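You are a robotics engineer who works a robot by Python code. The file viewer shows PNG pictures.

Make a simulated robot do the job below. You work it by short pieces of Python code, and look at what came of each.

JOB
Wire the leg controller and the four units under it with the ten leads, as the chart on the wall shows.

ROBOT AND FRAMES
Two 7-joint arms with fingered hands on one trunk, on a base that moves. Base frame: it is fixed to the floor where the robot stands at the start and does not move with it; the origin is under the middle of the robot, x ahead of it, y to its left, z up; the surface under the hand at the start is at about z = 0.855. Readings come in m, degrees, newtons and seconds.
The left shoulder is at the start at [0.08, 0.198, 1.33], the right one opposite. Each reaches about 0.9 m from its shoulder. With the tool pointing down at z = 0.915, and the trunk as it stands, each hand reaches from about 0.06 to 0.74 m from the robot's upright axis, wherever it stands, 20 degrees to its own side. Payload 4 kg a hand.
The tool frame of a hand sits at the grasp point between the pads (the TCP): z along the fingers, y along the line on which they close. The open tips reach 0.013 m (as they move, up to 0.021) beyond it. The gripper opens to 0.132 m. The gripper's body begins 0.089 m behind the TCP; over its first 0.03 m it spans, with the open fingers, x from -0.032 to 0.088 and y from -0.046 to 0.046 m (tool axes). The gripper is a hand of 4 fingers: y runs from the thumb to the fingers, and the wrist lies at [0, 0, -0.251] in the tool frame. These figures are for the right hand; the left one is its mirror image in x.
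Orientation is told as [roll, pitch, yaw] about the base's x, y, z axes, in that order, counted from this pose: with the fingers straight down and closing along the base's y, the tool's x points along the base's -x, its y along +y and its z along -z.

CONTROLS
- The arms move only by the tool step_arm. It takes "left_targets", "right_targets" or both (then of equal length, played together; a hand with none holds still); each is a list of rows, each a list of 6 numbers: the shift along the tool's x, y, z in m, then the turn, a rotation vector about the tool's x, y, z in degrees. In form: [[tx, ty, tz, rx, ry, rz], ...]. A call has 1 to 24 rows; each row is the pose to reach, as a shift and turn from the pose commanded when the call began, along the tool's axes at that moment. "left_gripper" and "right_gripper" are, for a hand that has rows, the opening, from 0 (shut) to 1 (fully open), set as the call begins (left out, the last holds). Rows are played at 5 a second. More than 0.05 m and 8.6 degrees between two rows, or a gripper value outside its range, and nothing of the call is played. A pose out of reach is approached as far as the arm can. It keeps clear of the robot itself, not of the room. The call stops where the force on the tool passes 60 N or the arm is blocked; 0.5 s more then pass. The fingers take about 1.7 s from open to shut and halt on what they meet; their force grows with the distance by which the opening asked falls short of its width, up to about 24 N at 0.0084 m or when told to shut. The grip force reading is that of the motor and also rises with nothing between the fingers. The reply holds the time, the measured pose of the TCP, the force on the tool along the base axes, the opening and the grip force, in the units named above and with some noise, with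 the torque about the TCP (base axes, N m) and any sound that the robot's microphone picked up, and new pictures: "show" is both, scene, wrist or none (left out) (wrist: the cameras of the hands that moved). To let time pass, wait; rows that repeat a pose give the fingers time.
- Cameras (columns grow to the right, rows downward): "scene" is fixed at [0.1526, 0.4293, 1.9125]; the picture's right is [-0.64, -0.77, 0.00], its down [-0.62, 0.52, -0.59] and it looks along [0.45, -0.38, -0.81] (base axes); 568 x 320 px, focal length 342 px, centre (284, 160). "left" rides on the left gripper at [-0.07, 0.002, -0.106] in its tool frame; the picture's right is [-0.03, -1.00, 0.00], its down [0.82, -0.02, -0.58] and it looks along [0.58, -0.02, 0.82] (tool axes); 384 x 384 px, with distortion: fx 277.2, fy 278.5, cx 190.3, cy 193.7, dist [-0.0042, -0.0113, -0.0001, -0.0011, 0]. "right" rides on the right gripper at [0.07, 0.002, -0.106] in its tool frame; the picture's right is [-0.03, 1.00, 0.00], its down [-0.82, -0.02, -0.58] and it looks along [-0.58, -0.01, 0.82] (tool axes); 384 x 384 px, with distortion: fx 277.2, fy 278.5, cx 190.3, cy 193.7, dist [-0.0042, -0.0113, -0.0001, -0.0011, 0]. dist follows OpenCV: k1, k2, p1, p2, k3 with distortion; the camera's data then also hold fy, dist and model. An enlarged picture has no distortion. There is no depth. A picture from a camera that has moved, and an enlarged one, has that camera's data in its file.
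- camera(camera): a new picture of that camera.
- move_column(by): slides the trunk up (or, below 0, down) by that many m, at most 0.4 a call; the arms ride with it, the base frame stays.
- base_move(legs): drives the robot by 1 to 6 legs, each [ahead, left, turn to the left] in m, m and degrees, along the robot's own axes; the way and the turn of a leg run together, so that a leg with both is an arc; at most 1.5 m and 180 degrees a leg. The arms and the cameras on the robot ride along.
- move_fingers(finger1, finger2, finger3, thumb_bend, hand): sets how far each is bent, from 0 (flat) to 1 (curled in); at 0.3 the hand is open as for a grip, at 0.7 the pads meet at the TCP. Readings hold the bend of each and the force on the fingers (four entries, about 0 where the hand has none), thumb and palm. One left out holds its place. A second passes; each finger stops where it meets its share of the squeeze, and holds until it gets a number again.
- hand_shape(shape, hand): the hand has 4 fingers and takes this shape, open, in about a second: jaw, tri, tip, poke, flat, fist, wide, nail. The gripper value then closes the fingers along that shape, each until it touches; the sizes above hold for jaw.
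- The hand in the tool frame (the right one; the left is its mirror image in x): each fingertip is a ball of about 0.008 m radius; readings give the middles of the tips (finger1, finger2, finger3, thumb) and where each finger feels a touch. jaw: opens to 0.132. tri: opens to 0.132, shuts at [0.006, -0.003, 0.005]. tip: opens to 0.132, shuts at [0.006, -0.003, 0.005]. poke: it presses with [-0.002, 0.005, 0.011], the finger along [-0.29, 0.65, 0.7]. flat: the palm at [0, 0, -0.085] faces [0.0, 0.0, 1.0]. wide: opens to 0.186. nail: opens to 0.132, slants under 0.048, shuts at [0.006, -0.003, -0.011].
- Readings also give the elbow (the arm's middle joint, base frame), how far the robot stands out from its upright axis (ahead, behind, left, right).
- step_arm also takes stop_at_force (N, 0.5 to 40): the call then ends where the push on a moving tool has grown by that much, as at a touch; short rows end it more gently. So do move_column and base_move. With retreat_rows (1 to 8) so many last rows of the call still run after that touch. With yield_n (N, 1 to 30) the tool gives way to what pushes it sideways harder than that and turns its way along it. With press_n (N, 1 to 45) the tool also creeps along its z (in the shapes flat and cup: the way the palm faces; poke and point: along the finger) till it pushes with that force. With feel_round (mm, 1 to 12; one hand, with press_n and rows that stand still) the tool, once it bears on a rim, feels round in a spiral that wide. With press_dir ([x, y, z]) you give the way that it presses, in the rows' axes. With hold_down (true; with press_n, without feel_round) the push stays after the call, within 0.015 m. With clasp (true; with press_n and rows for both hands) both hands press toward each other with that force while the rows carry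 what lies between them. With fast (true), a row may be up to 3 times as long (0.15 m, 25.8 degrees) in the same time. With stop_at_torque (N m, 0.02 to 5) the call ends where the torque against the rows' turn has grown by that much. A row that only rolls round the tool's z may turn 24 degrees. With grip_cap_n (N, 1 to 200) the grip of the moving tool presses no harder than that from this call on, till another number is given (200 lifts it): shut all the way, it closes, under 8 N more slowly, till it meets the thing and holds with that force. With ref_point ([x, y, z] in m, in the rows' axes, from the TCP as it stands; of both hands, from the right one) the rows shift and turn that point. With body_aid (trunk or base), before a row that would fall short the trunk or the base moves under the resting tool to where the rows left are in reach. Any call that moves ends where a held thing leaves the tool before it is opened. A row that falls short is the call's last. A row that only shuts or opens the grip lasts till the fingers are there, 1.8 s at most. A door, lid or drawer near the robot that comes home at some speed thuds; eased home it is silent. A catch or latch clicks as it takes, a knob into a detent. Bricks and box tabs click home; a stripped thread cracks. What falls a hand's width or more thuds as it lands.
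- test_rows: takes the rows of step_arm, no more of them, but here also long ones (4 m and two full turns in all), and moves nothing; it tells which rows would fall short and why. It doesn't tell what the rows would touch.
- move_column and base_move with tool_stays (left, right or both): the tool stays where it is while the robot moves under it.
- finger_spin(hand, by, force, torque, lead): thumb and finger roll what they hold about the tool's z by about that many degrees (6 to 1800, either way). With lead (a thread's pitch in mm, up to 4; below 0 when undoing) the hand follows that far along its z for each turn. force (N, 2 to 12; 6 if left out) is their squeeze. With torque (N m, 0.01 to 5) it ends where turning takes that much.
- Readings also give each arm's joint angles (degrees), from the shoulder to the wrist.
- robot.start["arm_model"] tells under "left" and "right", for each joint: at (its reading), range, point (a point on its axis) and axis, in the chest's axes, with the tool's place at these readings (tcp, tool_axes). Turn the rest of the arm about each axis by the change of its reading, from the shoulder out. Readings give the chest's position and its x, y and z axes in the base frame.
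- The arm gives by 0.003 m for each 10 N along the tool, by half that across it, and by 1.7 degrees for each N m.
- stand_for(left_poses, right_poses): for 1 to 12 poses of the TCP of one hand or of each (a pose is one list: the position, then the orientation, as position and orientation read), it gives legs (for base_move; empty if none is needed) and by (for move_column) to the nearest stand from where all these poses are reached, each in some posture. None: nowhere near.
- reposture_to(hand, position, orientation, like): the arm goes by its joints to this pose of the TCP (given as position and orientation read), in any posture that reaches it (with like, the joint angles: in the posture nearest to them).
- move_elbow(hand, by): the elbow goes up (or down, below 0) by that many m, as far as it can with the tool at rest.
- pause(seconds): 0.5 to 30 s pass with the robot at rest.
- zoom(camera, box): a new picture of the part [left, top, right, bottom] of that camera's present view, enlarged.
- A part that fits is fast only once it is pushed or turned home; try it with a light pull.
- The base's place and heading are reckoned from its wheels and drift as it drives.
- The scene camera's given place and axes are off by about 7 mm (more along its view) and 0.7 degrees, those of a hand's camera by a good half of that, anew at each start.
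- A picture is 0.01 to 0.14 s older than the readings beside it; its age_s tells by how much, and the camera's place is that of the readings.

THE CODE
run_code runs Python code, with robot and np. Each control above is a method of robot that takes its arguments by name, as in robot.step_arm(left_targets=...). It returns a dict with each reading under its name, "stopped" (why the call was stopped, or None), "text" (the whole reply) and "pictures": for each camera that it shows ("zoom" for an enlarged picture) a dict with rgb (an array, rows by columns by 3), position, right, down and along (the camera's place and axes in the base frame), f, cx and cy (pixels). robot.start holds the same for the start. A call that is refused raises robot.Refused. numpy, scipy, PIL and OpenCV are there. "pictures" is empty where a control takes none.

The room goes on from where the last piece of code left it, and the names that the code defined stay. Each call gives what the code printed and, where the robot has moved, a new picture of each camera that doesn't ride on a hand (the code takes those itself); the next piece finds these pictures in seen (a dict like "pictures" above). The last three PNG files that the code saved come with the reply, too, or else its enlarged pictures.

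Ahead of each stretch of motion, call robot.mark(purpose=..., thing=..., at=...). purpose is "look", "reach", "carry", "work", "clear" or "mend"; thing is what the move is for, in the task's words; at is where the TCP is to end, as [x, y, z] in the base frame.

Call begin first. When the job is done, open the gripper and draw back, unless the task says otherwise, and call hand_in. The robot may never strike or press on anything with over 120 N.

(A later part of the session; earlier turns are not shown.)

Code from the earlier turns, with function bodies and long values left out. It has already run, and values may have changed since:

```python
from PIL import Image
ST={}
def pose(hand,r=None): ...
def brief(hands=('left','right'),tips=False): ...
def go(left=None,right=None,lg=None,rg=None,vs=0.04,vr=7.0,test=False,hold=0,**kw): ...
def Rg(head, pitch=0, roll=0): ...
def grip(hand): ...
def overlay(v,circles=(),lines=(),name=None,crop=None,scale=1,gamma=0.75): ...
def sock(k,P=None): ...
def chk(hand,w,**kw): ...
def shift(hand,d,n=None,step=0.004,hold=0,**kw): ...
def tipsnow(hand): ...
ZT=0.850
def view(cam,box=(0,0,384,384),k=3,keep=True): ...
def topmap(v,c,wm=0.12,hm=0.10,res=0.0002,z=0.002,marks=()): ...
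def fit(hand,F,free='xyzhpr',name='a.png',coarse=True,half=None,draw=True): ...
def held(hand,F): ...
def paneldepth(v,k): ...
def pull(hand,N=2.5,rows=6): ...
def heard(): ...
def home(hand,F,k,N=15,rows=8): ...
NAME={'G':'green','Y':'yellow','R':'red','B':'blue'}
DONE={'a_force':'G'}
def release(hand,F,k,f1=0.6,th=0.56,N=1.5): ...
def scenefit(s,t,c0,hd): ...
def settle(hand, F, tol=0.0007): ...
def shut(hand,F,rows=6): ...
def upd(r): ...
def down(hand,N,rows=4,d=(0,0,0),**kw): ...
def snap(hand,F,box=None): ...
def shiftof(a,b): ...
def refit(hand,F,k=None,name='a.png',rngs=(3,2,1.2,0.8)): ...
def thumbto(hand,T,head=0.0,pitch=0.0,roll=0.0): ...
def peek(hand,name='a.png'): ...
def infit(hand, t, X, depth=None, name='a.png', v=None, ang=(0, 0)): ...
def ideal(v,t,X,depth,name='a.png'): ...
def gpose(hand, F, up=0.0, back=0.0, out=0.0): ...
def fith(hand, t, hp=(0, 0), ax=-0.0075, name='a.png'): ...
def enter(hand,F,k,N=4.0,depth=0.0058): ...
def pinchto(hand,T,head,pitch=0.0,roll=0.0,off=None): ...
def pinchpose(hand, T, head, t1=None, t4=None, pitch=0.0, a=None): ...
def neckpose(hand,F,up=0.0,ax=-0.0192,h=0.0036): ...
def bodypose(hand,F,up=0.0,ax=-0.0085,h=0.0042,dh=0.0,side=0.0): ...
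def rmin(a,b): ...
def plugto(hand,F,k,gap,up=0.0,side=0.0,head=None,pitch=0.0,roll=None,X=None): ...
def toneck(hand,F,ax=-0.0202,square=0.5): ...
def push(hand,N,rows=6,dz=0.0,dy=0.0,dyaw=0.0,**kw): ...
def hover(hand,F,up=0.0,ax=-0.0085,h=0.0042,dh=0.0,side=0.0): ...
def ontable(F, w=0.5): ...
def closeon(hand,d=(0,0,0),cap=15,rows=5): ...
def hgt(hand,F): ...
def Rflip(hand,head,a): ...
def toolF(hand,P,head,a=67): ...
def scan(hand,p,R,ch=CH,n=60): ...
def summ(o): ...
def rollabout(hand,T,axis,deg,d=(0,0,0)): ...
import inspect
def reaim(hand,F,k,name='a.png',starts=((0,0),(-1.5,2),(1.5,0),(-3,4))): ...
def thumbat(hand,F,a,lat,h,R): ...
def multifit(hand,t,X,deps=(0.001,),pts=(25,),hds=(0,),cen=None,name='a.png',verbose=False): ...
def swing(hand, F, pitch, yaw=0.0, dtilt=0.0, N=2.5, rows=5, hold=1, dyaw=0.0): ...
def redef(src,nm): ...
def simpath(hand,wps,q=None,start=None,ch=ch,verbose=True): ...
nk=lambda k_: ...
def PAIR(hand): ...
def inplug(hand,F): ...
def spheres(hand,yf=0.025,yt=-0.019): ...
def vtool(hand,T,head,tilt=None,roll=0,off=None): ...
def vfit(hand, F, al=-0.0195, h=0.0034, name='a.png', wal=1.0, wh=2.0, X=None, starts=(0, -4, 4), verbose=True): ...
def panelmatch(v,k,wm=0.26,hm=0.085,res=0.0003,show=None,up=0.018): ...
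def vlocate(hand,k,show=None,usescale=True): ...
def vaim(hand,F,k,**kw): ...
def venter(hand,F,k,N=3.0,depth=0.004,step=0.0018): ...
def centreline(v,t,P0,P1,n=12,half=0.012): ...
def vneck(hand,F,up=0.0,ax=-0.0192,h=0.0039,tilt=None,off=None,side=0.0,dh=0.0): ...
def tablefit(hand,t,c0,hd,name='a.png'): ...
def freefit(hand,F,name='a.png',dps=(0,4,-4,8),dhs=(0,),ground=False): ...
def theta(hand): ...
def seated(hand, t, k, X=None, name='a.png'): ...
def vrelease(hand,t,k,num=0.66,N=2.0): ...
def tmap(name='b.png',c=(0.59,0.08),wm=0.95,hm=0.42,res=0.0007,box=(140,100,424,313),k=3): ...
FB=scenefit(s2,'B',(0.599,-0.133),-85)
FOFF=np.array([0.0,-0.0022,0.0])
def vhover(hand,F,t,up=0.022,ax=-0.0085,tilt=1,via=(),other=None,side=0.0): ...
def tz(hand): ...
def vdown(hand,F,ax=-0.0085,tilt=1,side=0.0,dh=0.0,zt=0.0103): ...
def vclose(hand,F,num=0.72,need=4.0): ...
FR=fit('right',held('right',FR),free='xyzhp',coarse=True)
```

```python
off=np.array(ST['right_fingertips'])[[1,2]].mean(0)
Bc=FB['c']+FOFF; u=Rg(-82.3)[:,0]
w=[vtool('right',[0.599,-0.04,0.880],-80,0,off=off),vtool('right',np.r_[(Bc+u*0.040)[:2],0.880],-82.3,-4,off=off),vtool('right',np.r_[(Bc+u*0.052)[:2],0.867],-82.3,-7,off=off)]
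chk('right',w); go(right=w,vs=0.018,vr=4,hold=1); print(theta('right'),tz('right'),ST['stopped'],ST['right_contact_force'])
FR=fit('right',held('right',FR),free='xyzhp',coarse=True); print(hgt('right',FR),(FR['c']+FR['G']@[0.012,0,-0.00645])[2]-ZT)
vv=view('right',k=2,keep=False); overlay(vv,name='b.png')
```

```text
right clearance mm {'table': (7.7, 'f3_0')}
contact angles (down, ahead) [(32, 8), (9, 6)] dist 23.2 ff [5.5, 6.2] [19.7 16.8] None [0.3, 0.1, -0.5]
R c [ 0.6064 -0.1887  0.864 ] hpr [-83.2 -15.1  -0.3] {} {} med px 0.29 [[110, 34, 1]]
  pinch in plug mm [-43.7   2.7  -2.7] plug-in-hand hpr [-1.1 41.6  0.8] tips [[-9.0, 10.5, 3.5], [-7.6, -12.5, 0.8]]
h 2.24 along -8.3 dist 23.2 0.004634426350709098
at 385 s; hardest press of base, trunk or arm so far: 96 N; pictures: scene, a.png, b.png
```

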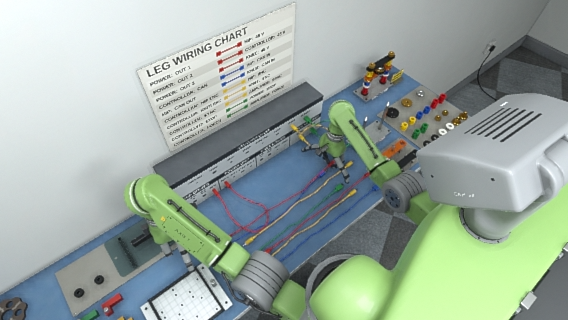

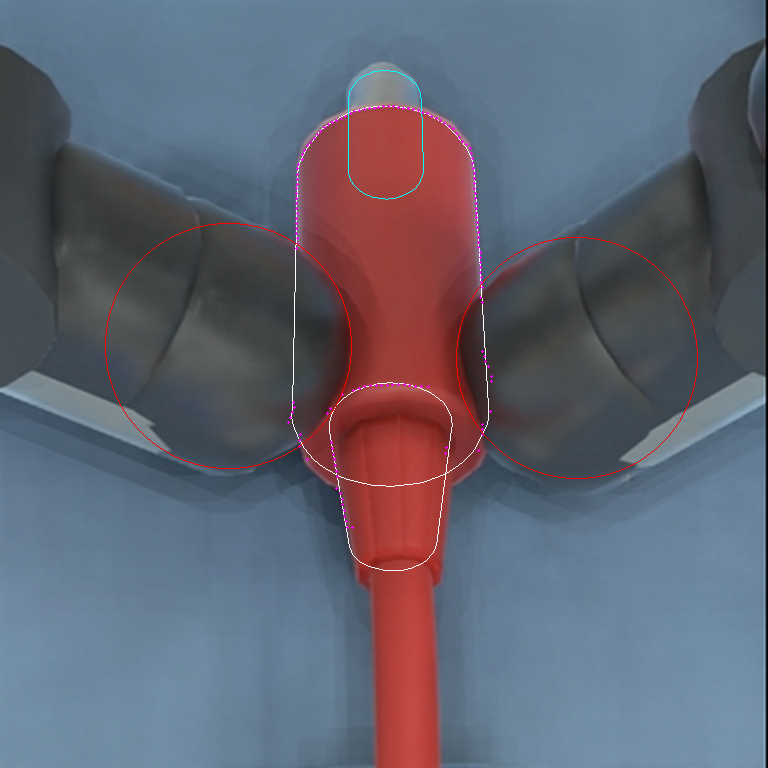

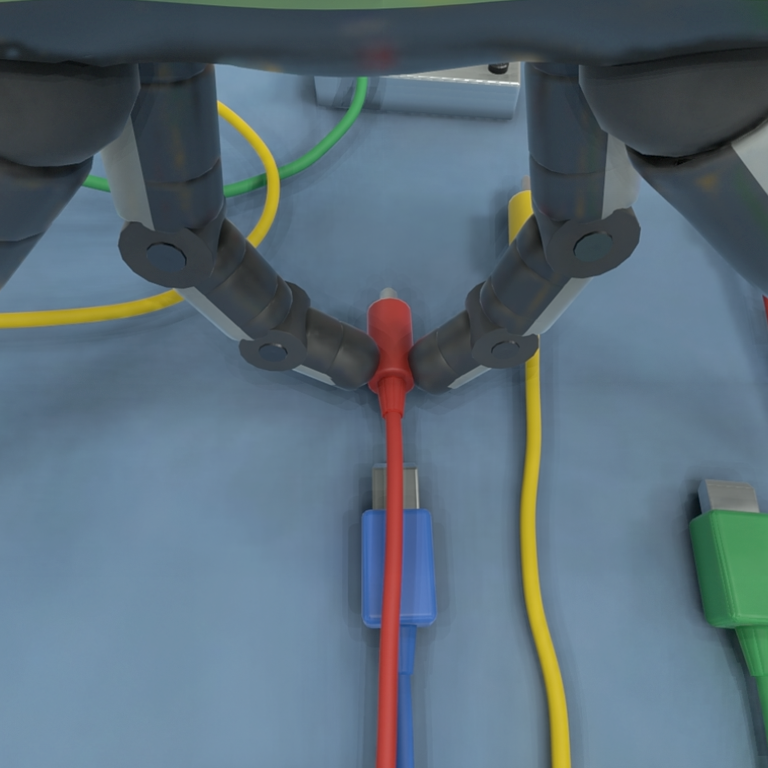

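```python
shift('right',[-0.0005,0,-0.005],n=2)
upd(robot.move_fingers(finger2=0.657,finger3=0.657,hand='right')); print(ST['right_fingertips'][1:3],ST['right_contact_force'],ST.get('right_touch'))
T=tipsnow('right')[[1,2]].mean(0); ang=np.array([-83,-8,0.]); c=T-Rg(*ang)@[-0.0075,0,0.005]
FR=freefit('right',dict(t='R',c=c,ang=ang))
vv=view('right',k=2,keep=False); overlay(vv,name='b.png')
```

```text
[[-0.0169, 0.0166, 0.0045], [-0.0185, -0.0164, 0.0057]] [-0.1, 0.3, -0.2] None
R [ 0.6059 -0.1883  0.8577] hp [-83.3  -9.7] [[167, 39, 21]] px 0.24 tips [[-9.9, 19.1, 5.1], [-7.6, -13.9, 4.1]] front edge -0.6 neck 11.0 mm over table
at 388 s; hardest press of base, trunk or arm so far: 96 N; pictures: scene, a.png, b.png
```

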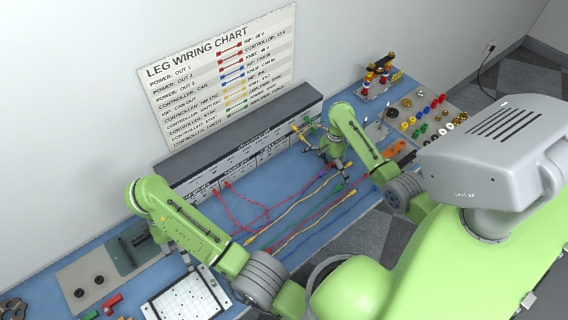

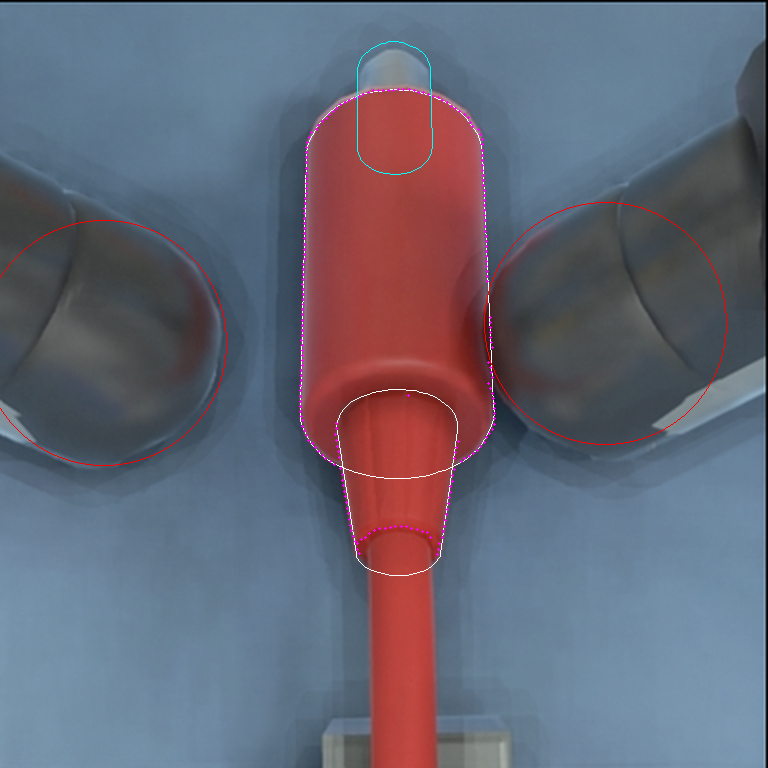

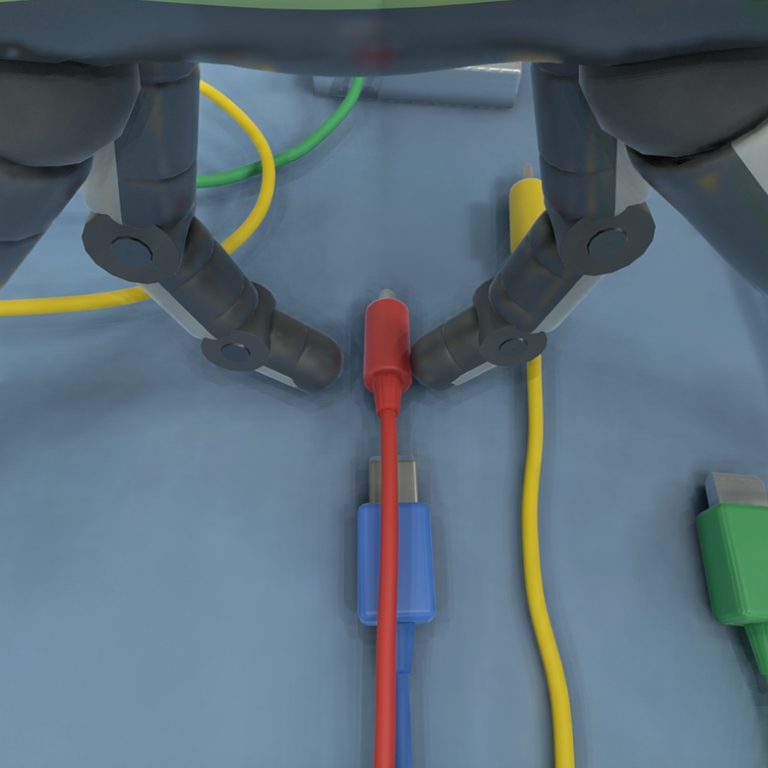

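```python
def toaxis(hand,F,h=0.0005,ax=-0.0188,rel=7.0):
    w=[vneck(hand,F,ax=ax,h=h,tilt=F['ang'][1]+rel)]; robot.mark(purpose='reach',thing=NAME[F['t']]+' plug, by the neck',at=w[-1][0].tolist())
    go(**{hand:w},vs=0.005,vr=3,hold=1); print(ST[hand+'_contact_force'],ST.get(hand+'_touch'),tz(hand)); return freefit(hand,F,dps=(0,))
def neckclose(hand,F,num=0.712):
    upd(robot.move_fingers(finger2=num,finger3=num,hand=hand)); print(theta(hand),ST[hand+'_fingertips'][1:3],ST[hand+'_contact_force'])
    P,hd_,pt,rl=grip(hand); Gh=Rg(hd_,pt,rl); F['rel']=(Gh.T@(F['c']-P),Gh.T@F['G']); return vfit(hand,F,al=-0.0195,h=0.0,wh=0.4)
FR=toaxis('right',FR)
q=inplug('right',FR).mean(0); print(q)
if abs(q[2]-0.5)<1.0 and abs(q[1])<1.5 and -20.5<q[0]<-17.5: FR=neckclose('right',FR)
```

```text
[-0.3, 0.1, -0.2] None [12.3 11.1]
R [ 0.6066 -0.1896  0.8579] hp [-82.5 -10. ] [[173, 47, 20]] px 0.22 tips [[-19.0, 16.1, 1.0], [-17.7, -16.9, 0.1]] front edge -0.5 neck 11.3 mm over table
[-18.35  -0.4    0.55]
contact angles (down, ahead) [(5, 5), (-5, 18)] dist 18.7 ff [7.5, 7.6] [[-0.018, 0.0093, 0.0046], [-0.0174, -0.0094, 0.0055]] [0.6, -0.3, 0.1]
  held R hpr [-83.1  -9.5   0. ] [[131, 24, 10]] px 0.17 pinch in plug [-19.2  -0.9   1. ] dist 18.7 ff [7.5, 7.6]
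at 390 s; hardest press of base, trunk or arm so far: 96 N; pictures: scene, a.png
```

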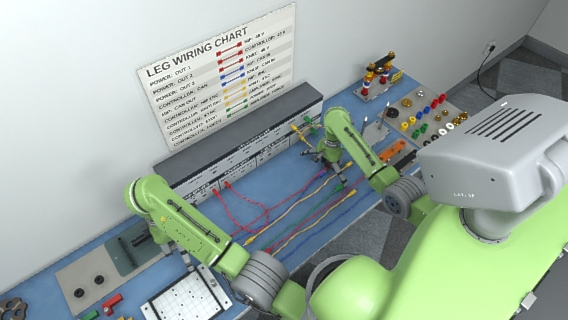

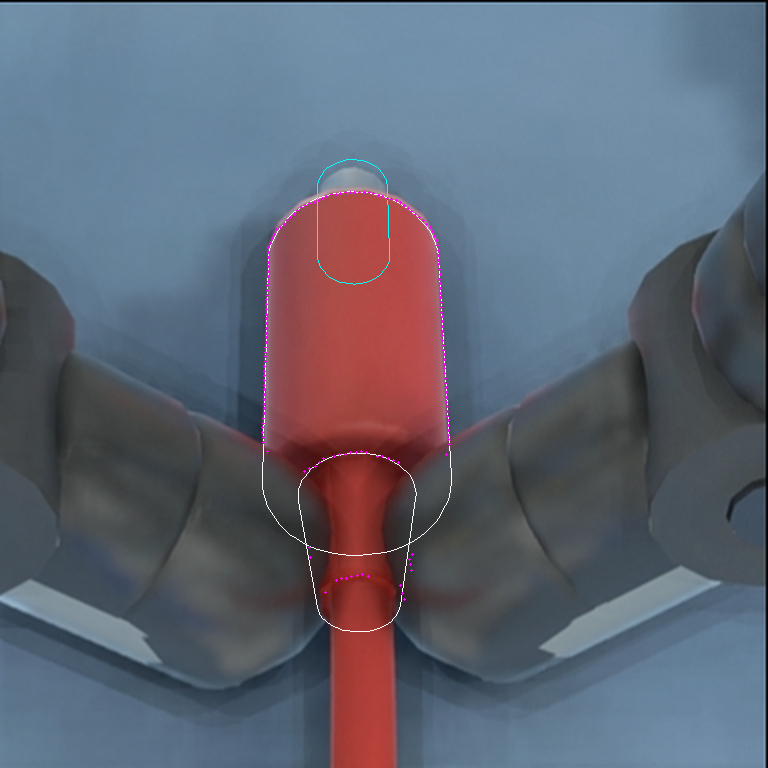

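```python
k='k_48'; off=np.array(ST['right_fingertips'])[[1,2]].mean(0); T=tipsnow('right')[[1,2]].mean(0)
SOFF=np.array([0,-0.0025,-0.0012])
w=[vtool('right',T+[0.004,0.006,0.018],-78,3,off=off),vtool('right',[0.655,-0.112,0.884],-48,6,off=off),vtool('right',[0.69,-0.074,0.883],-14,7,off=off),vtool('right',sock(k)+SOFF+[-0.058,0,0.0005],0.3,7,off=off)]
chk('right',w); robot.mark(purpose='carry',thing='red plug to KNEE 48V',at=w[-1][0].tolist())
go(right=w,vs=0.018,vr=7,hold=1); print(theta('right'),ST['stopped'],ST['right_contact_force'])
NECK=dict(al=-0.0194,h=0.0005,wh=0.7)
FR=vaim('right',FR,k,**NECK)
```

```text
right clearance mm {'table': (7.9, 'f3_0')}
contact angles (down, ahead) [(-8, 12), (2, 14)] dist 18.7 ff [7.7, 7.7] None [0.4, -1.0, 0.0]
  k_48 match [1.73 0.22] scale +0.18% roll 0.07 cc 0.93 area 53 | seen ([1.49, 0.11], np.float64(6.9), np.float64(6.8)) -> off map (x,y,z) [-0.29 -1.49  0.08]
  held R hpr [-0.3 -0.1  0. ] [[132, 20, 11]] px 0.23 pinch in plug [-19.8  -0.7   1.3] dist 18.7 ff [7.7, 7.7]
  tip rel (in,left,up) [-16.01   0.12  -0.37]
at 393 s; hardest press of base, trunk or arm so far: 96 N; pictures: scene, a.png
```

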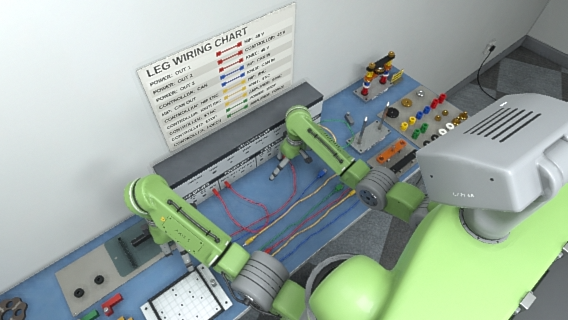

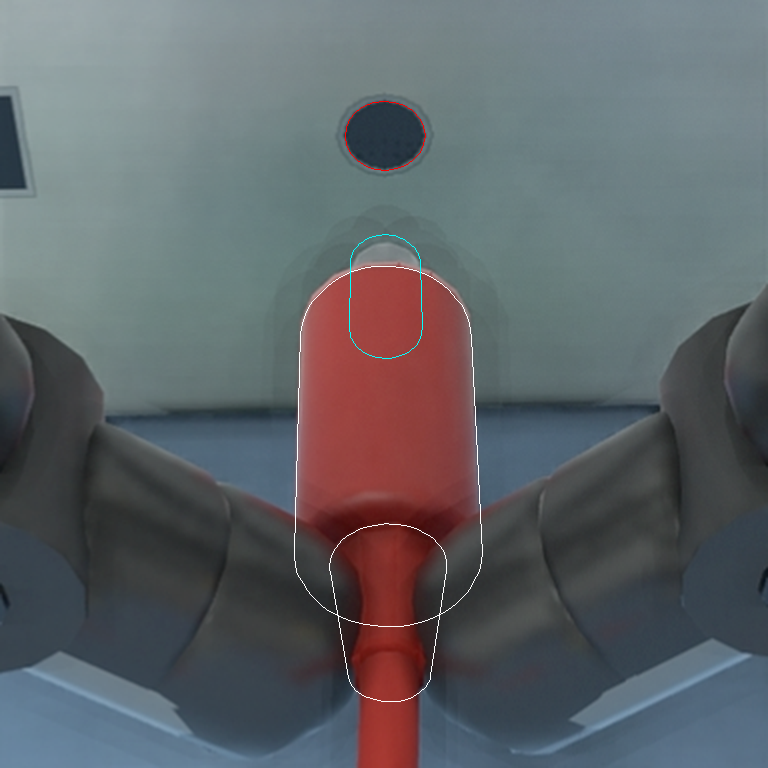

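```python
overlay(FR['vs'],name='b.png')
go(right=[plugto('right',FR,k,0.003,X=FR['X'])],vs=0.008,hold=2); FR=vaim('right',FR,k,**NECK)
if np.abs(FR['e'][1:]).max()<0.0015: FR=venter('right',FR,k,N=4.0,depth=0.005,**NECK); print(((tipsnow('right')[[1,2]].mean(0)-FR['X'])*1000).round(1))
```

```text
k_48 match [1.99 1.66] scale -0.28% roll -0.08 cc 0.93 area 48 -> off map (x,y,z) [ 0.4  -1.86 -1.6 ]
  held R hpr [ 0.1 -0.1  0. ] [[131, 22, 12]] px 0.18 pinch in plug [-19.6  -0.7   1.1] dist 18.7 ff [7.7, 7.7]
  tip rel (in,left,up) [-2.91  0.44 -0.51]
enter: moved [ 4.7 -0.9 -0.2] F [-1.3, -0.3, -1.2] ff [0.0, 8.0, 7.7, 0.0, 0.0, 0.0] [] stopped in row 5 ( of 5 [None, [-0.0187, 0.0043, 0.0058], [-0.0183, -0.0027, 0.0047], None]
   contact angles (down, ahead) [(13, 8), (-7, 8)] dist 18.7 ff [8.0, 7.7]
  k_48 match [1.97 2.65] scale +0.16% roll -0.28 cc 0.93 area 47 -> off map (x,y,z) [-0.23 -1.84 -2.14]
  held R hpr [1.  2.4 0. ] [[125, 24, 11]] px 0.15 pinch in plug [-20.   -0.8   1.6] dist 18.7 ff [8.0, 7.7]
  tip rel (in,left,up) [2.79 0.28 1.19]
[-39.7  -1.2   1.1]
at 396 s; hardest press of base, trunk or arm so far: 96 N; pictures: scene, b.png, a.png
```

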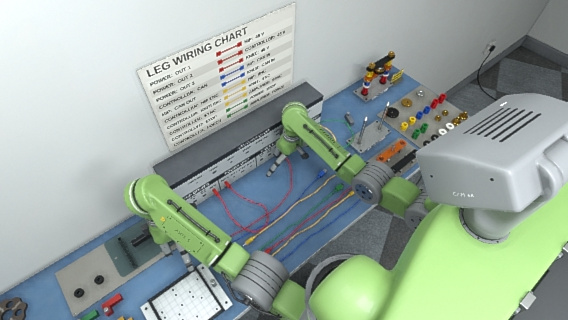

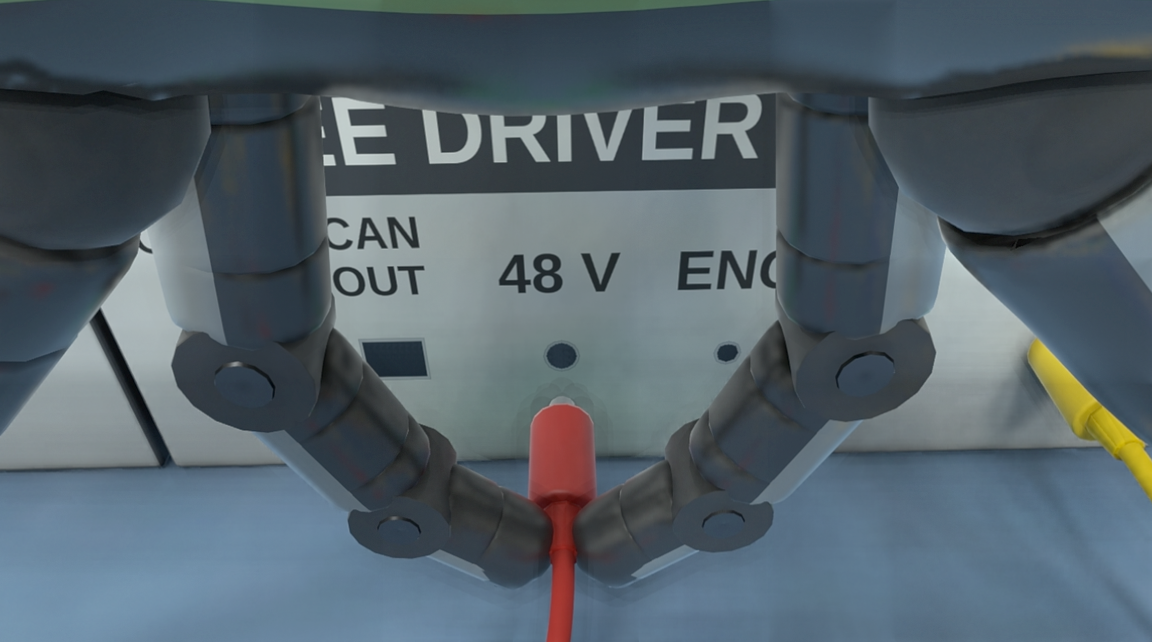

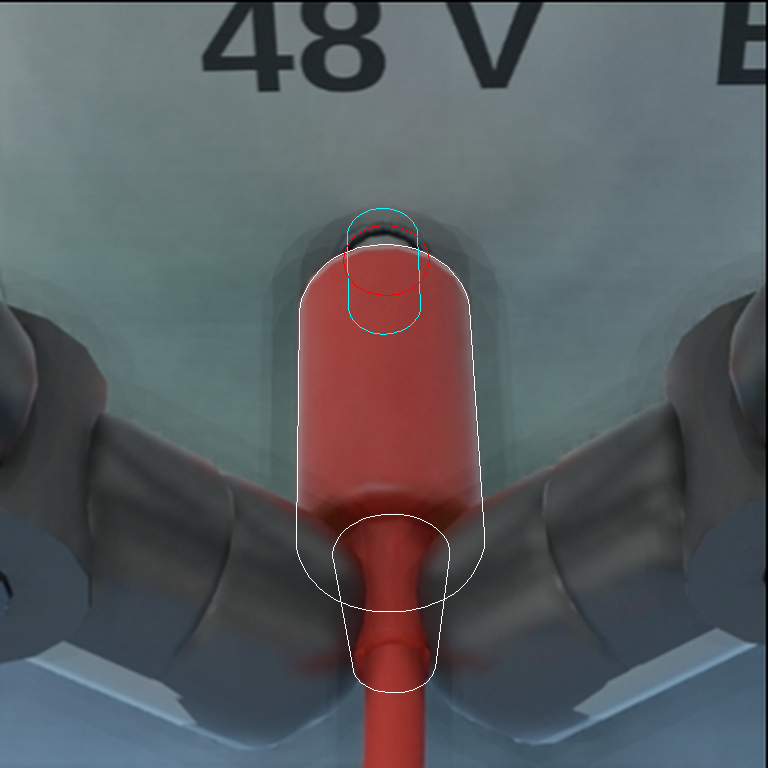

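```python
ok=push('right',16,rows=10,dz=0.0012,dy=0.0006); print(theta('right'))
X,v=vlocate('right',k); print(((tipsnow('right')[[1,2]].mean(0)-X)*1000).round(1))
F=multifit('right','R',X,deps=(0.005,0.0075,0.010),pts=(-2,1,3),hds=(0,),cen=X+[-0.02,0,0])
```

```text
push: moved [9.1 0.6 1.4] F [-10.1, 1.2, -0.9] mean [-9.59, 0.02, -0.12] ff [0.0, 9.3, 9.5, 0.0, 0.0, 0.1] ['heard: snap'] None [None, [-0.0207, 0.0036, 0.0055], [-0.021, -0.0046, 0.0058], None]
  tips to panel mm [68.9 30.8 31.5 69.6] [[0.0178, 0.1005, -0.0118], [-0.0181, 0.0088, 0.0059], [-0.0174, -0.0094, 0.0055], [0.019, -0.1009, -0.0136]]
contact angles (down, ahead) [(-4, 27), (4, 37)] dist 18.2 ff [9.3, 9.5]
  k_48 match [2.11 0.65] scale -1.17% roll -0.05 cc 0.92 area 50 -> off map (x,y,z) [ 1.56 -1.97 -1.56]
[-32.4  -0.5   1.9]
  tip rel [8.22 0.18 1.36] hp [-0.3  1.4] [[126, 25, 11]] px 0.21 tips [[-17.8, 8.2, 1.3], [-18.4, -10.0, 1.7]] h 1.49 along -18.1 dist 18.2
at 398 s; hardest press of base, trunk or arm so far: 96 N; pictures: scene, a.png
```

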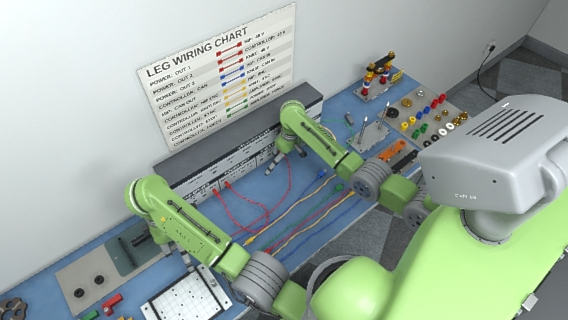

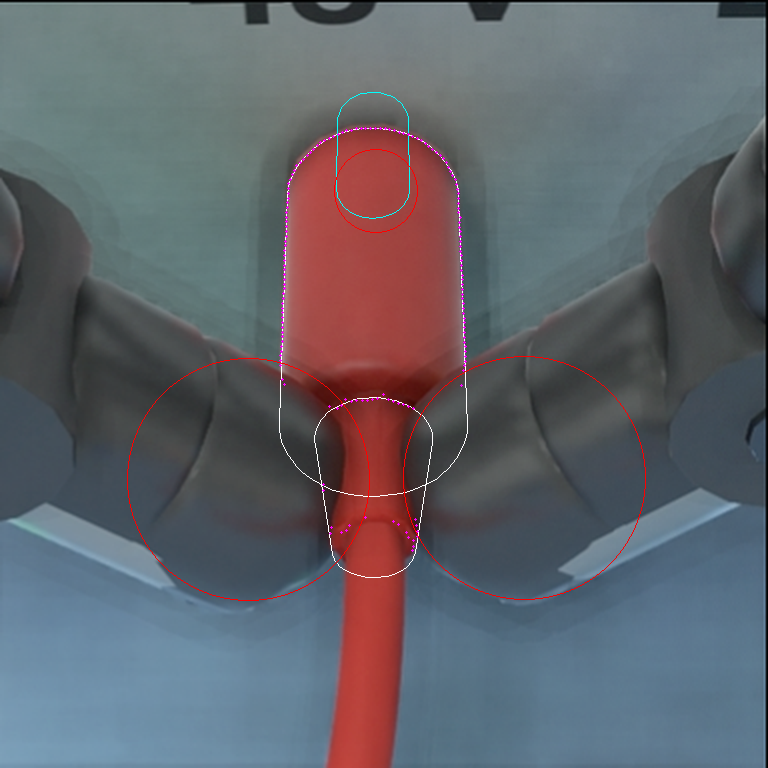

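```python
F=vrelease('right','R','k_48')
if F['e'][0]>0.009:
    DONE['k_48']='R'; p,R=pose('right')
    w=[(p+[-0.006,0,0.025],R),vtool('right',[0.68,-0.08,0.96],-15),vtool('right',[0.58,-0.17,1.0],-70,15)]
    chk('right',w); go(right=w,vs=0.04,vr=8)
    s=tmap(c=(0.62,0.12),wm=0.62,hm=0.34,res=0.0005)
```

```text
pull: moved mm [-2.6  0.2  1.8] F [4.9, 0.7, -1.4] mean [1.07, -0.38, -0.63] [] None
[[-0.018, 0.0147, 0.0063], [-0.018, -0.0155, 0.0055]] [0.5, -0.2, -0.5] None
  k_48 match [1.05 1.33] scale -0.37% roll -0.13 cc 0.93 area 53 -> off map (x,y,z) [ 0.5  -0.91 -1.38]
  k_48: in by 9.9 of 9.5 mm [[173, 52, 20]] px 0.46
right clearance mm {'panel': (13.1, 'box'), 'table': (27.9, 'f2_0')}
at 403 s; hardest press of base, trunk or arm so far: 96 N; pictures: scene, a.png, b.png
```

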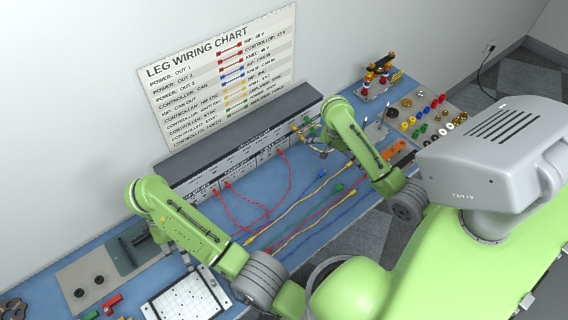

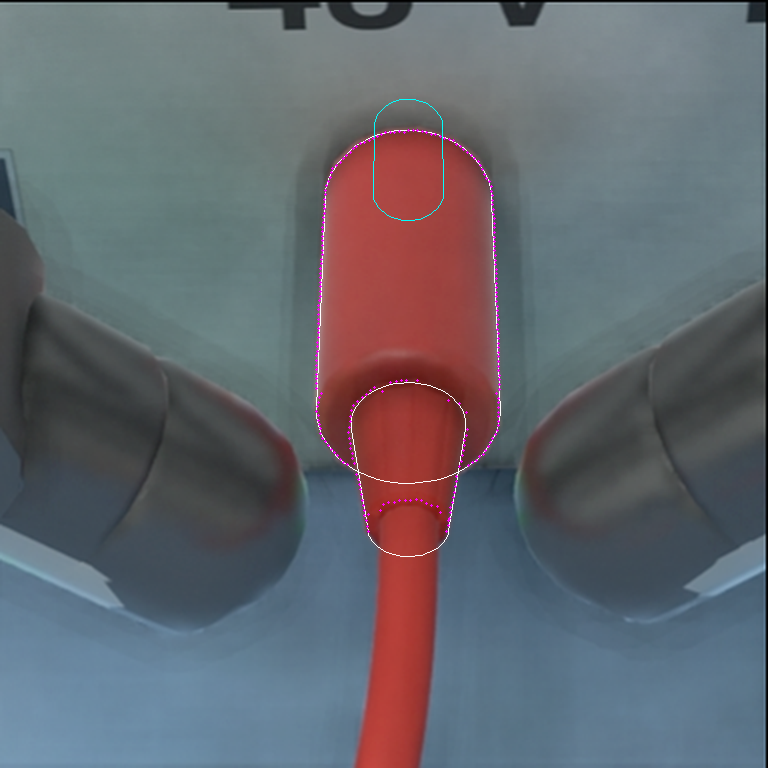

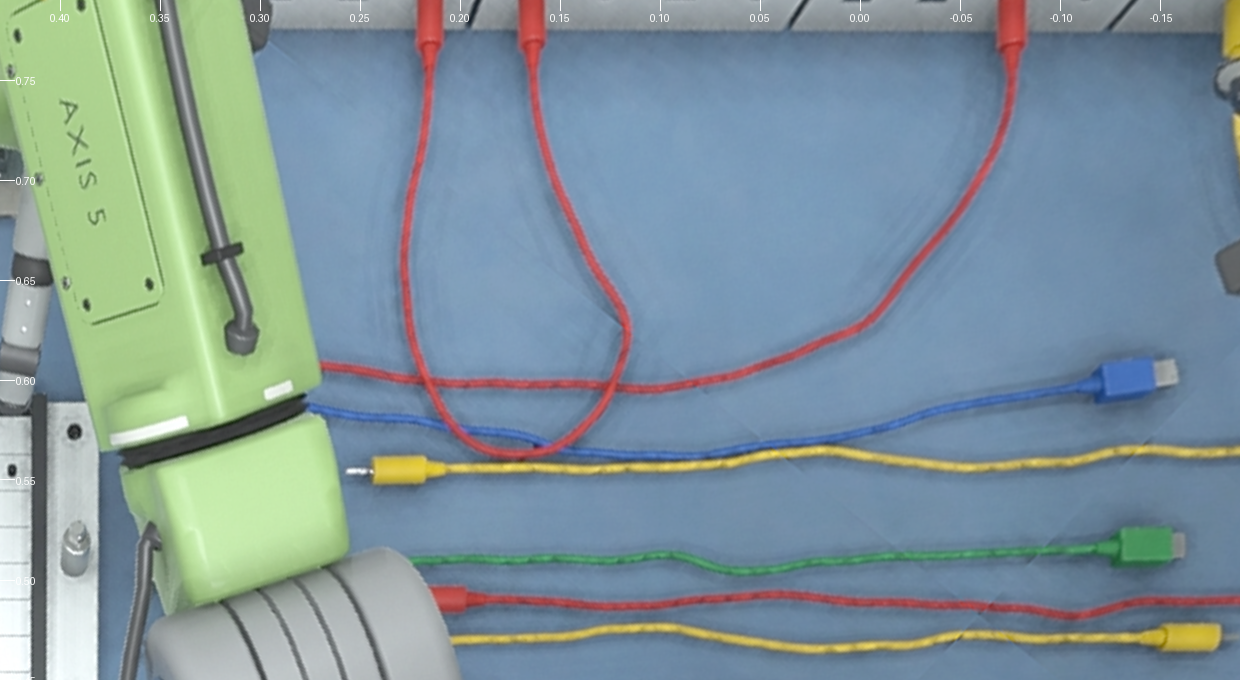

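```python
robot.mark(purpose='reach',thing='red plug, left end of the second red lead',at=[0.61,0.28,0.865])
upd(robot.move_fingers(finger1=0.03,finger2=0.653,finger3=0.653,hand='left'))
w=[vtool('left',[0.612,0.29,0.91],84,1)]; chk('left',w); go(left=w,vs=0.04,hold=1); brief(('left',),tips=True)
vv=view('left',k=2,keep=False); overlay(vv,name='b.png'); Image.fromarray(topmap(vv,(0.61,0.31),wm=0.16,hm=0.14,res=0.00025,z=0.0065)).save('a.png')
```

```text
left clearance mm {}
t 405.7 stopped: None
  left [0.6087 0.2712 0.9145] [-0.3, 1.1, -96.3] F [0.2, 0.7, 0.0] open 0.1869 grip 0.0 ff [0.0, 0.0, 0.0, 0.0, 0.0, 0.1] q [  -0.  -15.   85.   38.   51. -138.   46.]
    tips [[-0.018, 0.1013, -0.0109], [0.0182, 0.016, 0.0049], [0.0177, -0.0162, 0.0046], [-0.018, -0.1012, -0.0136]] [0.03, 0.65, 0.65, 0.0]
   ["left joints allow a turn about the tool's z of: [240.0, -130.0]", 'hardest press of base, trunk or arm so far: 96 N', 'stops so far: 1']
at 406 s; hardest press of base, trunk or arm so far: 96 N; pictures: scene, b.png, a.png
```

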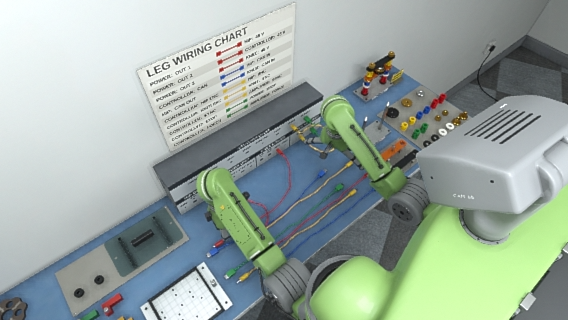

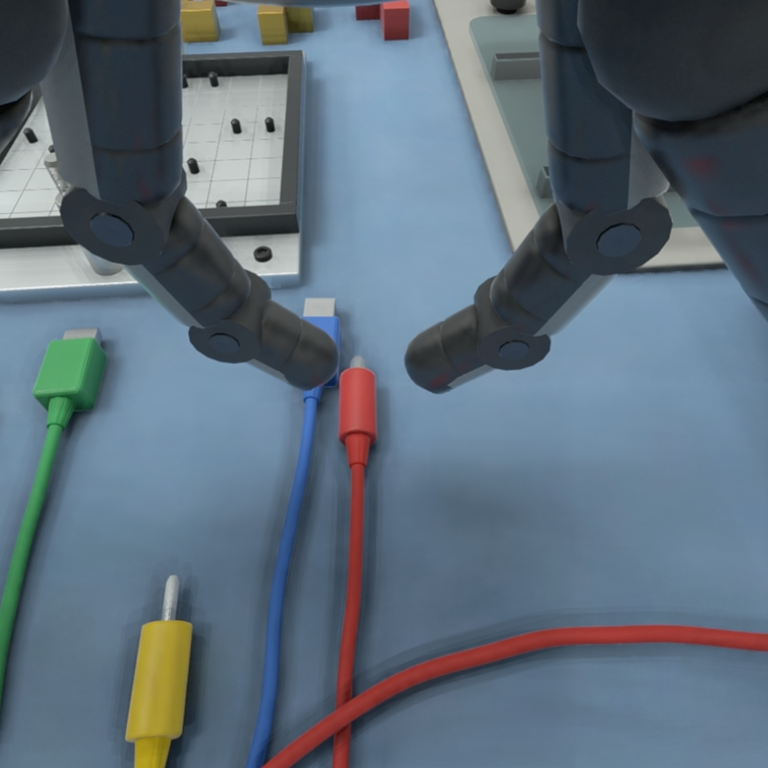

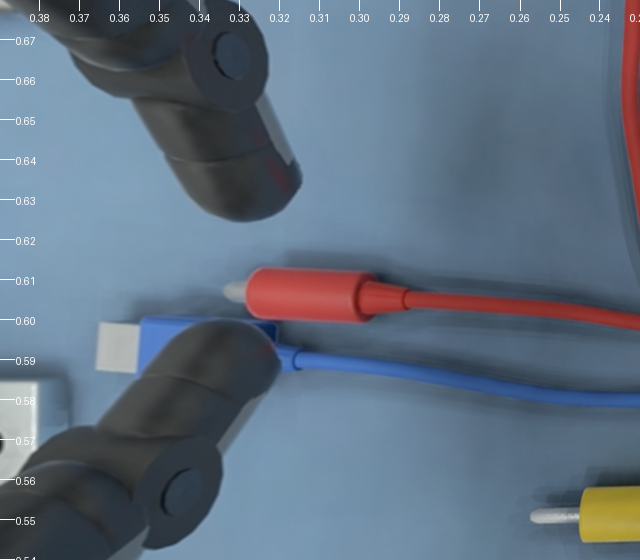

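```python
FL=tablefit('left','R',np.array([0.606,0.311]),86)
redef(inspect.getsource(vdown).replace("zt=0.0103):","zt=0.0103,path=None):").replace("    go(**{hand:w},vs=0.007,hold=1)","    if path: w=[vneck(hand,Fh,up=u_,ax=ax,h=zt,dh=dh,tilt=tilt,side=s_) for s_,u_ in path]\n    p0,R0=pose(hand); n0=int(np.linalg.norm(w[0][0]-p0)/0.02)\n    if n0>=1: w=plan(p0,R0,[w[0]],N=n0+1)+plan(*w[0],w[1:],vs=0.005)\n    else: w=plan(p0,R0,w,vs=0.006)\n    upd(robot.step_arm(**{hand+'_targets':torows(p0,R0,w+[w[-1]])}))").replace("side*0.5","side*0.75"),'vdown')
FL=vdown('left',FL,ax=-0.0088,side=-0.011,path=[(-0.001,0.016),(-0.002,0.006),(-0.010,0.0045),(-0.011,0.0)])
```

```text
R [0.6063 0.3106 0.8573] head 87.6 [[173, 69, 20]] px 0.31 tips [[-22.1, -21.2, 52.6], [-20.4, 11.0, 53.0]]
  tips over table [10.2 10.4] F [-0.4, 0.2, 1.3] touch [None, None, [0.0137, -0.0145, 0.0143], None]
R [0.6182 0.3079 0.8562] head 80.4 [[166, 49, 18]] px 0.26 tips [[-4.8, -17.6, 4.0], [-9.6, 14.2, 4.2]]
at 408 s; hardest press of base, trunk or arm so far: 96 N; pictures: scene, a.png
```

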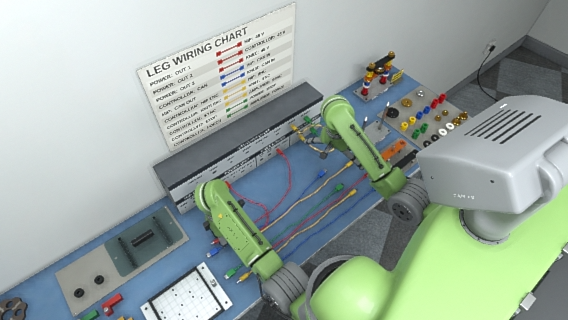

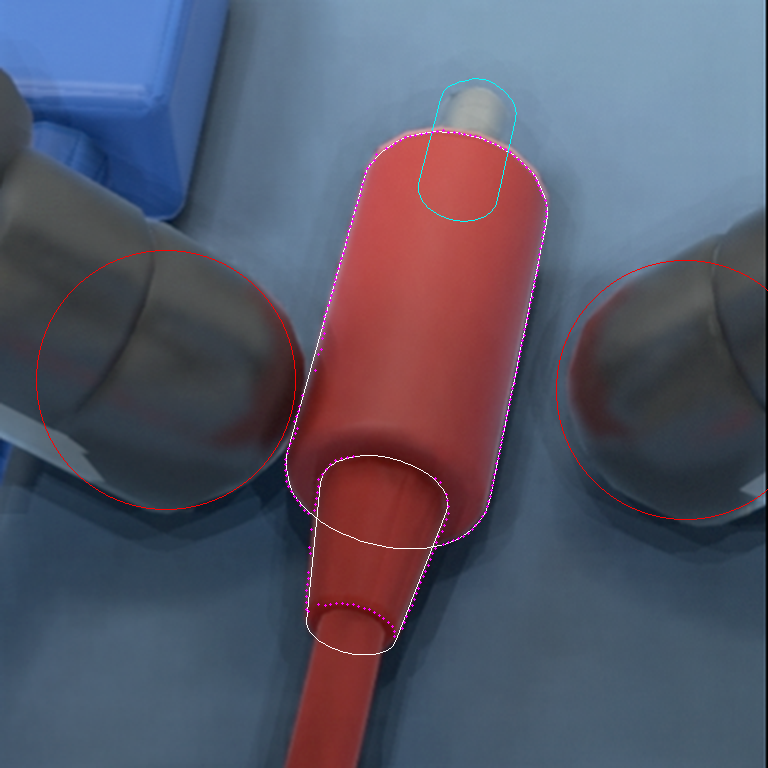

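```python
off=np.array(ST['left_fingertips'])[[1,2]].mean(0); T=tipsnow('left')[[1,2]].mean(0)
go(left=[vtool('left',T+Rg(80.4)@[-0.0008,0.0013,0.0002],80.8,1,off=off)],vs=0.003,vr=4,hold=1); print(tz('left'),ST['left_contact_force'],ST.get('left_touch'))
FL=vclose('left',FL,num=0.715)
```

```text
[8.7 8.7] [-0.2, -0.2, 0.8] [None, None, [0.0136, -0.0156, 0.0149], None]
contact angles (down, ahead) [(16, -8), (66, -44)] dist 23.3 ff [4.3, 8.8] [[0.0183, 0.0099, 0.0062], [0.018, -0.0134, 0.0071]] F [-1.4, 0.1, 4.6]
R c [0.6181 0.3077 0.8563] hpr [79.8 -0.9  0. ] {} {} med px 0.38 [[125, 48, 20]]
  pinch in plug mm [-43.3  -1.5   3.7] plug-in-hand hpr [-1.6 48.2  1.2] tips [[-6.8, -10.7, 3.7], [-7.5, 12.6, 2.8]]
h 3.28 along -7.2 dist 23.3
at 409 s; hardest press of base, trunk or arm so far: 96 N; pictures: scene, a.png
```

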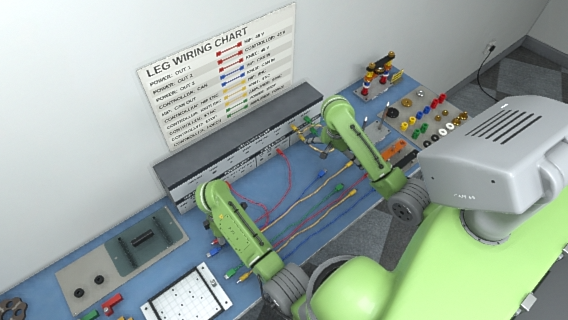

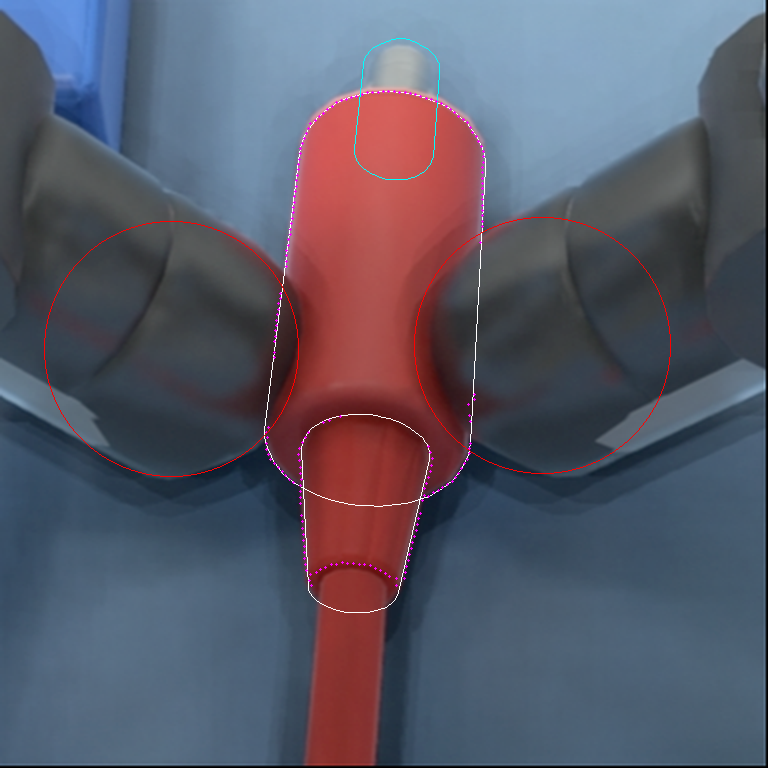

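```python
robot.mark(purpose='carry',thing='red plug: free its cable from under the loop and lay it on top',at=[0.64,0.25,0.87])
shift('left',[0,-0.002,0.012],n=3); print(theta('left'),ST['left_fingertips'][1:3],ST['stopped'])
FL=fit('left',held('left',FL),free='xyzhp',coarse=True); print(hgt('left',FL))
```

```text
contact angles (down, ahead) [(22, 8), (6, 6)] dist 24.0 ff [4.1, 4.4] [[0.0182, 0.0106, 0.0059], [0.0178, -0.0133, 0.0082]] None
R c [0.6179 0.3082 0.8642] hpr [80.   0.4 -0. ] {} {} med px 0.28 [[133, 26, 19]]
  pinch in plug mm [-44.2  -1.1   6.2] plug-in-hand hpr [-1.3 49.5  1. ] tips [[-7.8, -11.2, 5.6], [-8.6, 12.7, 3.3]]
h 4.52 along -8.2 dist 24.0
at 410 s; hardest press of base, trunk or arm so far: 96 N; pictures: scene, a.png
```

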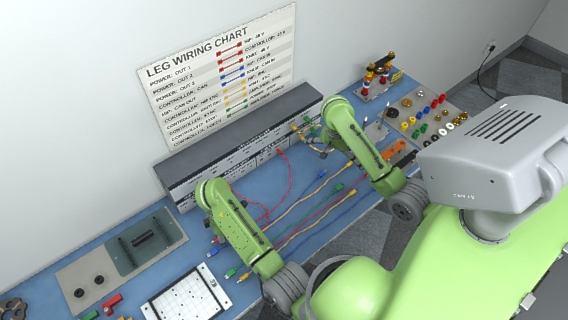

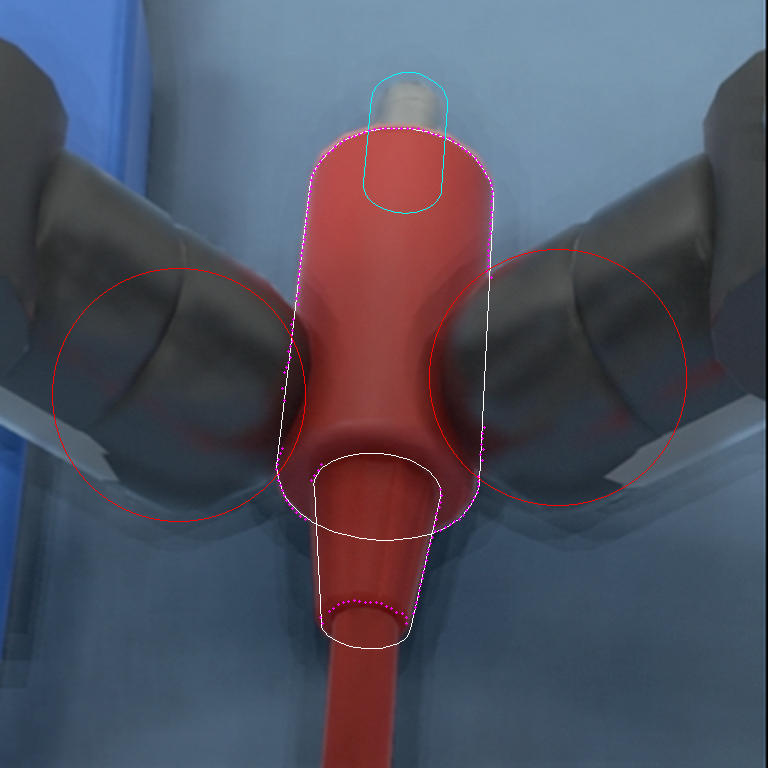

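```python
off=np.array(ST['left_fingertips'])[[1,2]].mean(0)
w=[vtool('left',[0.595,0.296,0.886],87,2,off=off),vtool('left',[0.55,0.281,0.895],99,4,off=off),vtool('left',[0.506,0.261,0.902],110,5,off=off)]
chk('left',w); go(left=w,vs=0.015,vr=4); print(theta('left'),ST['stopped'],ST['left_contact_force'])
vv=view('left',k=2,keep=False); overlay(vv,name='a.png')
s=tmap(c=(0.60,0.12),wm=0.5,hm=0.32,res=0.0005,box=(190,150,332,257),k=4)
```

```text
left clearance mm {'table': (12.7, 'f3_0')}
contact angles (down, ahead) [(22, 7), (4, -2)] dist 24.0 ff [4.2, 4.4] None [-0.2, 0.7, 0.1]
at 413 s; hardest press of base, trunk or arm so far: 96 N; pictures: scene, a.png, b.png
```

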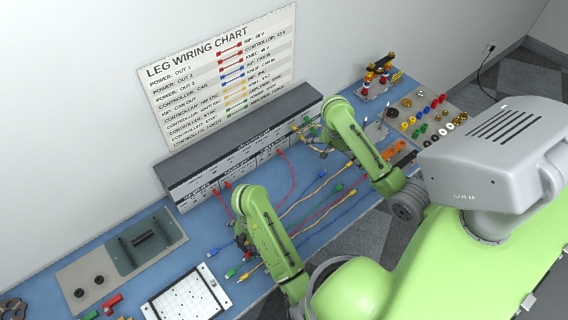

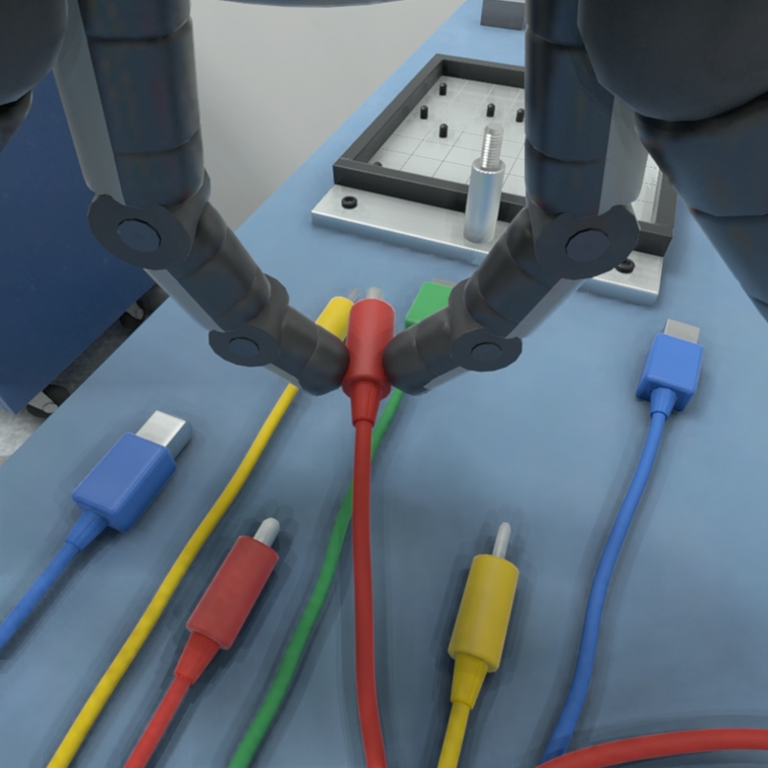

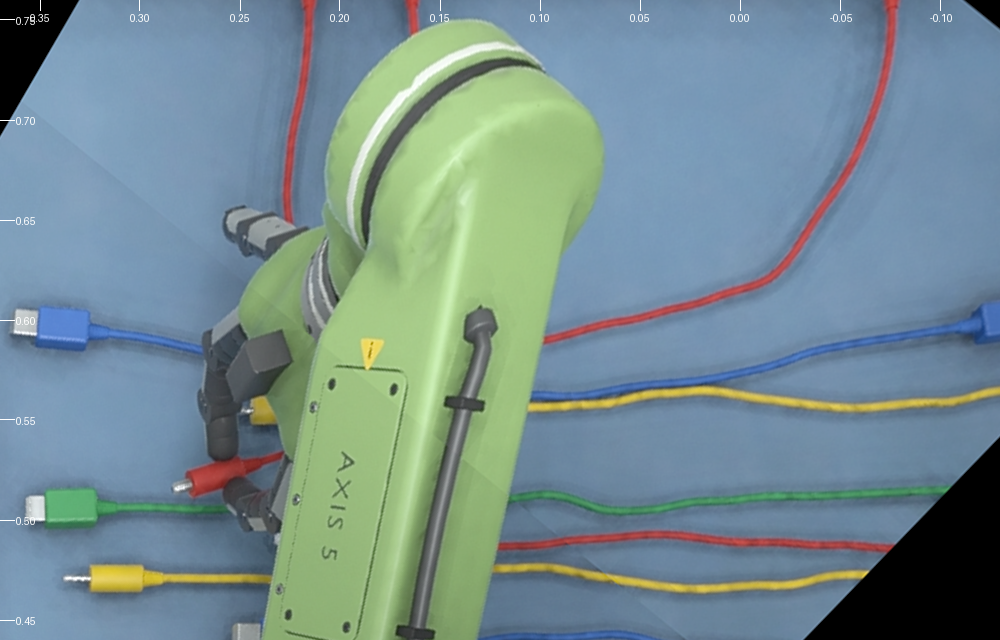

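```python
w=[vtool('left',[0.497,0.246,0.94],111,12,off=off),vtool('left',[0.57,0.262,0.945],98,12,off=off),vtool('left',[0.655,0.268,0.925],82,6,off=off),vtool('left',[0.66,0.268,0.885],80,-3,off=off)]
chk('left',w); go(left=w,vs=0.02,vr=5); print(theta('left'),ST['stopped'],ST['left_contact_force'])
vv=view('left',k=2,keep=False); overlay(vv,name='a.png')
s=tmap(c=(0.60,0.12),wm=0.5,hm=0.32,res=0.0005,box=(190,150,332,257),k=4)
```

```text
left clearance mm {'panel': (12.0, 'f1_0'), 'table': (25.9, 'f3_0')}
contact angles (down, ahead) [(32, 14), (11, -1)] dist 24.0 ff [4.1, 4.4] None [0.1, -0.1, -0.3]
at 413 s; hardest press of base, trunk or arm so far: 96 N; pictures: scene, a.png, b.png
```

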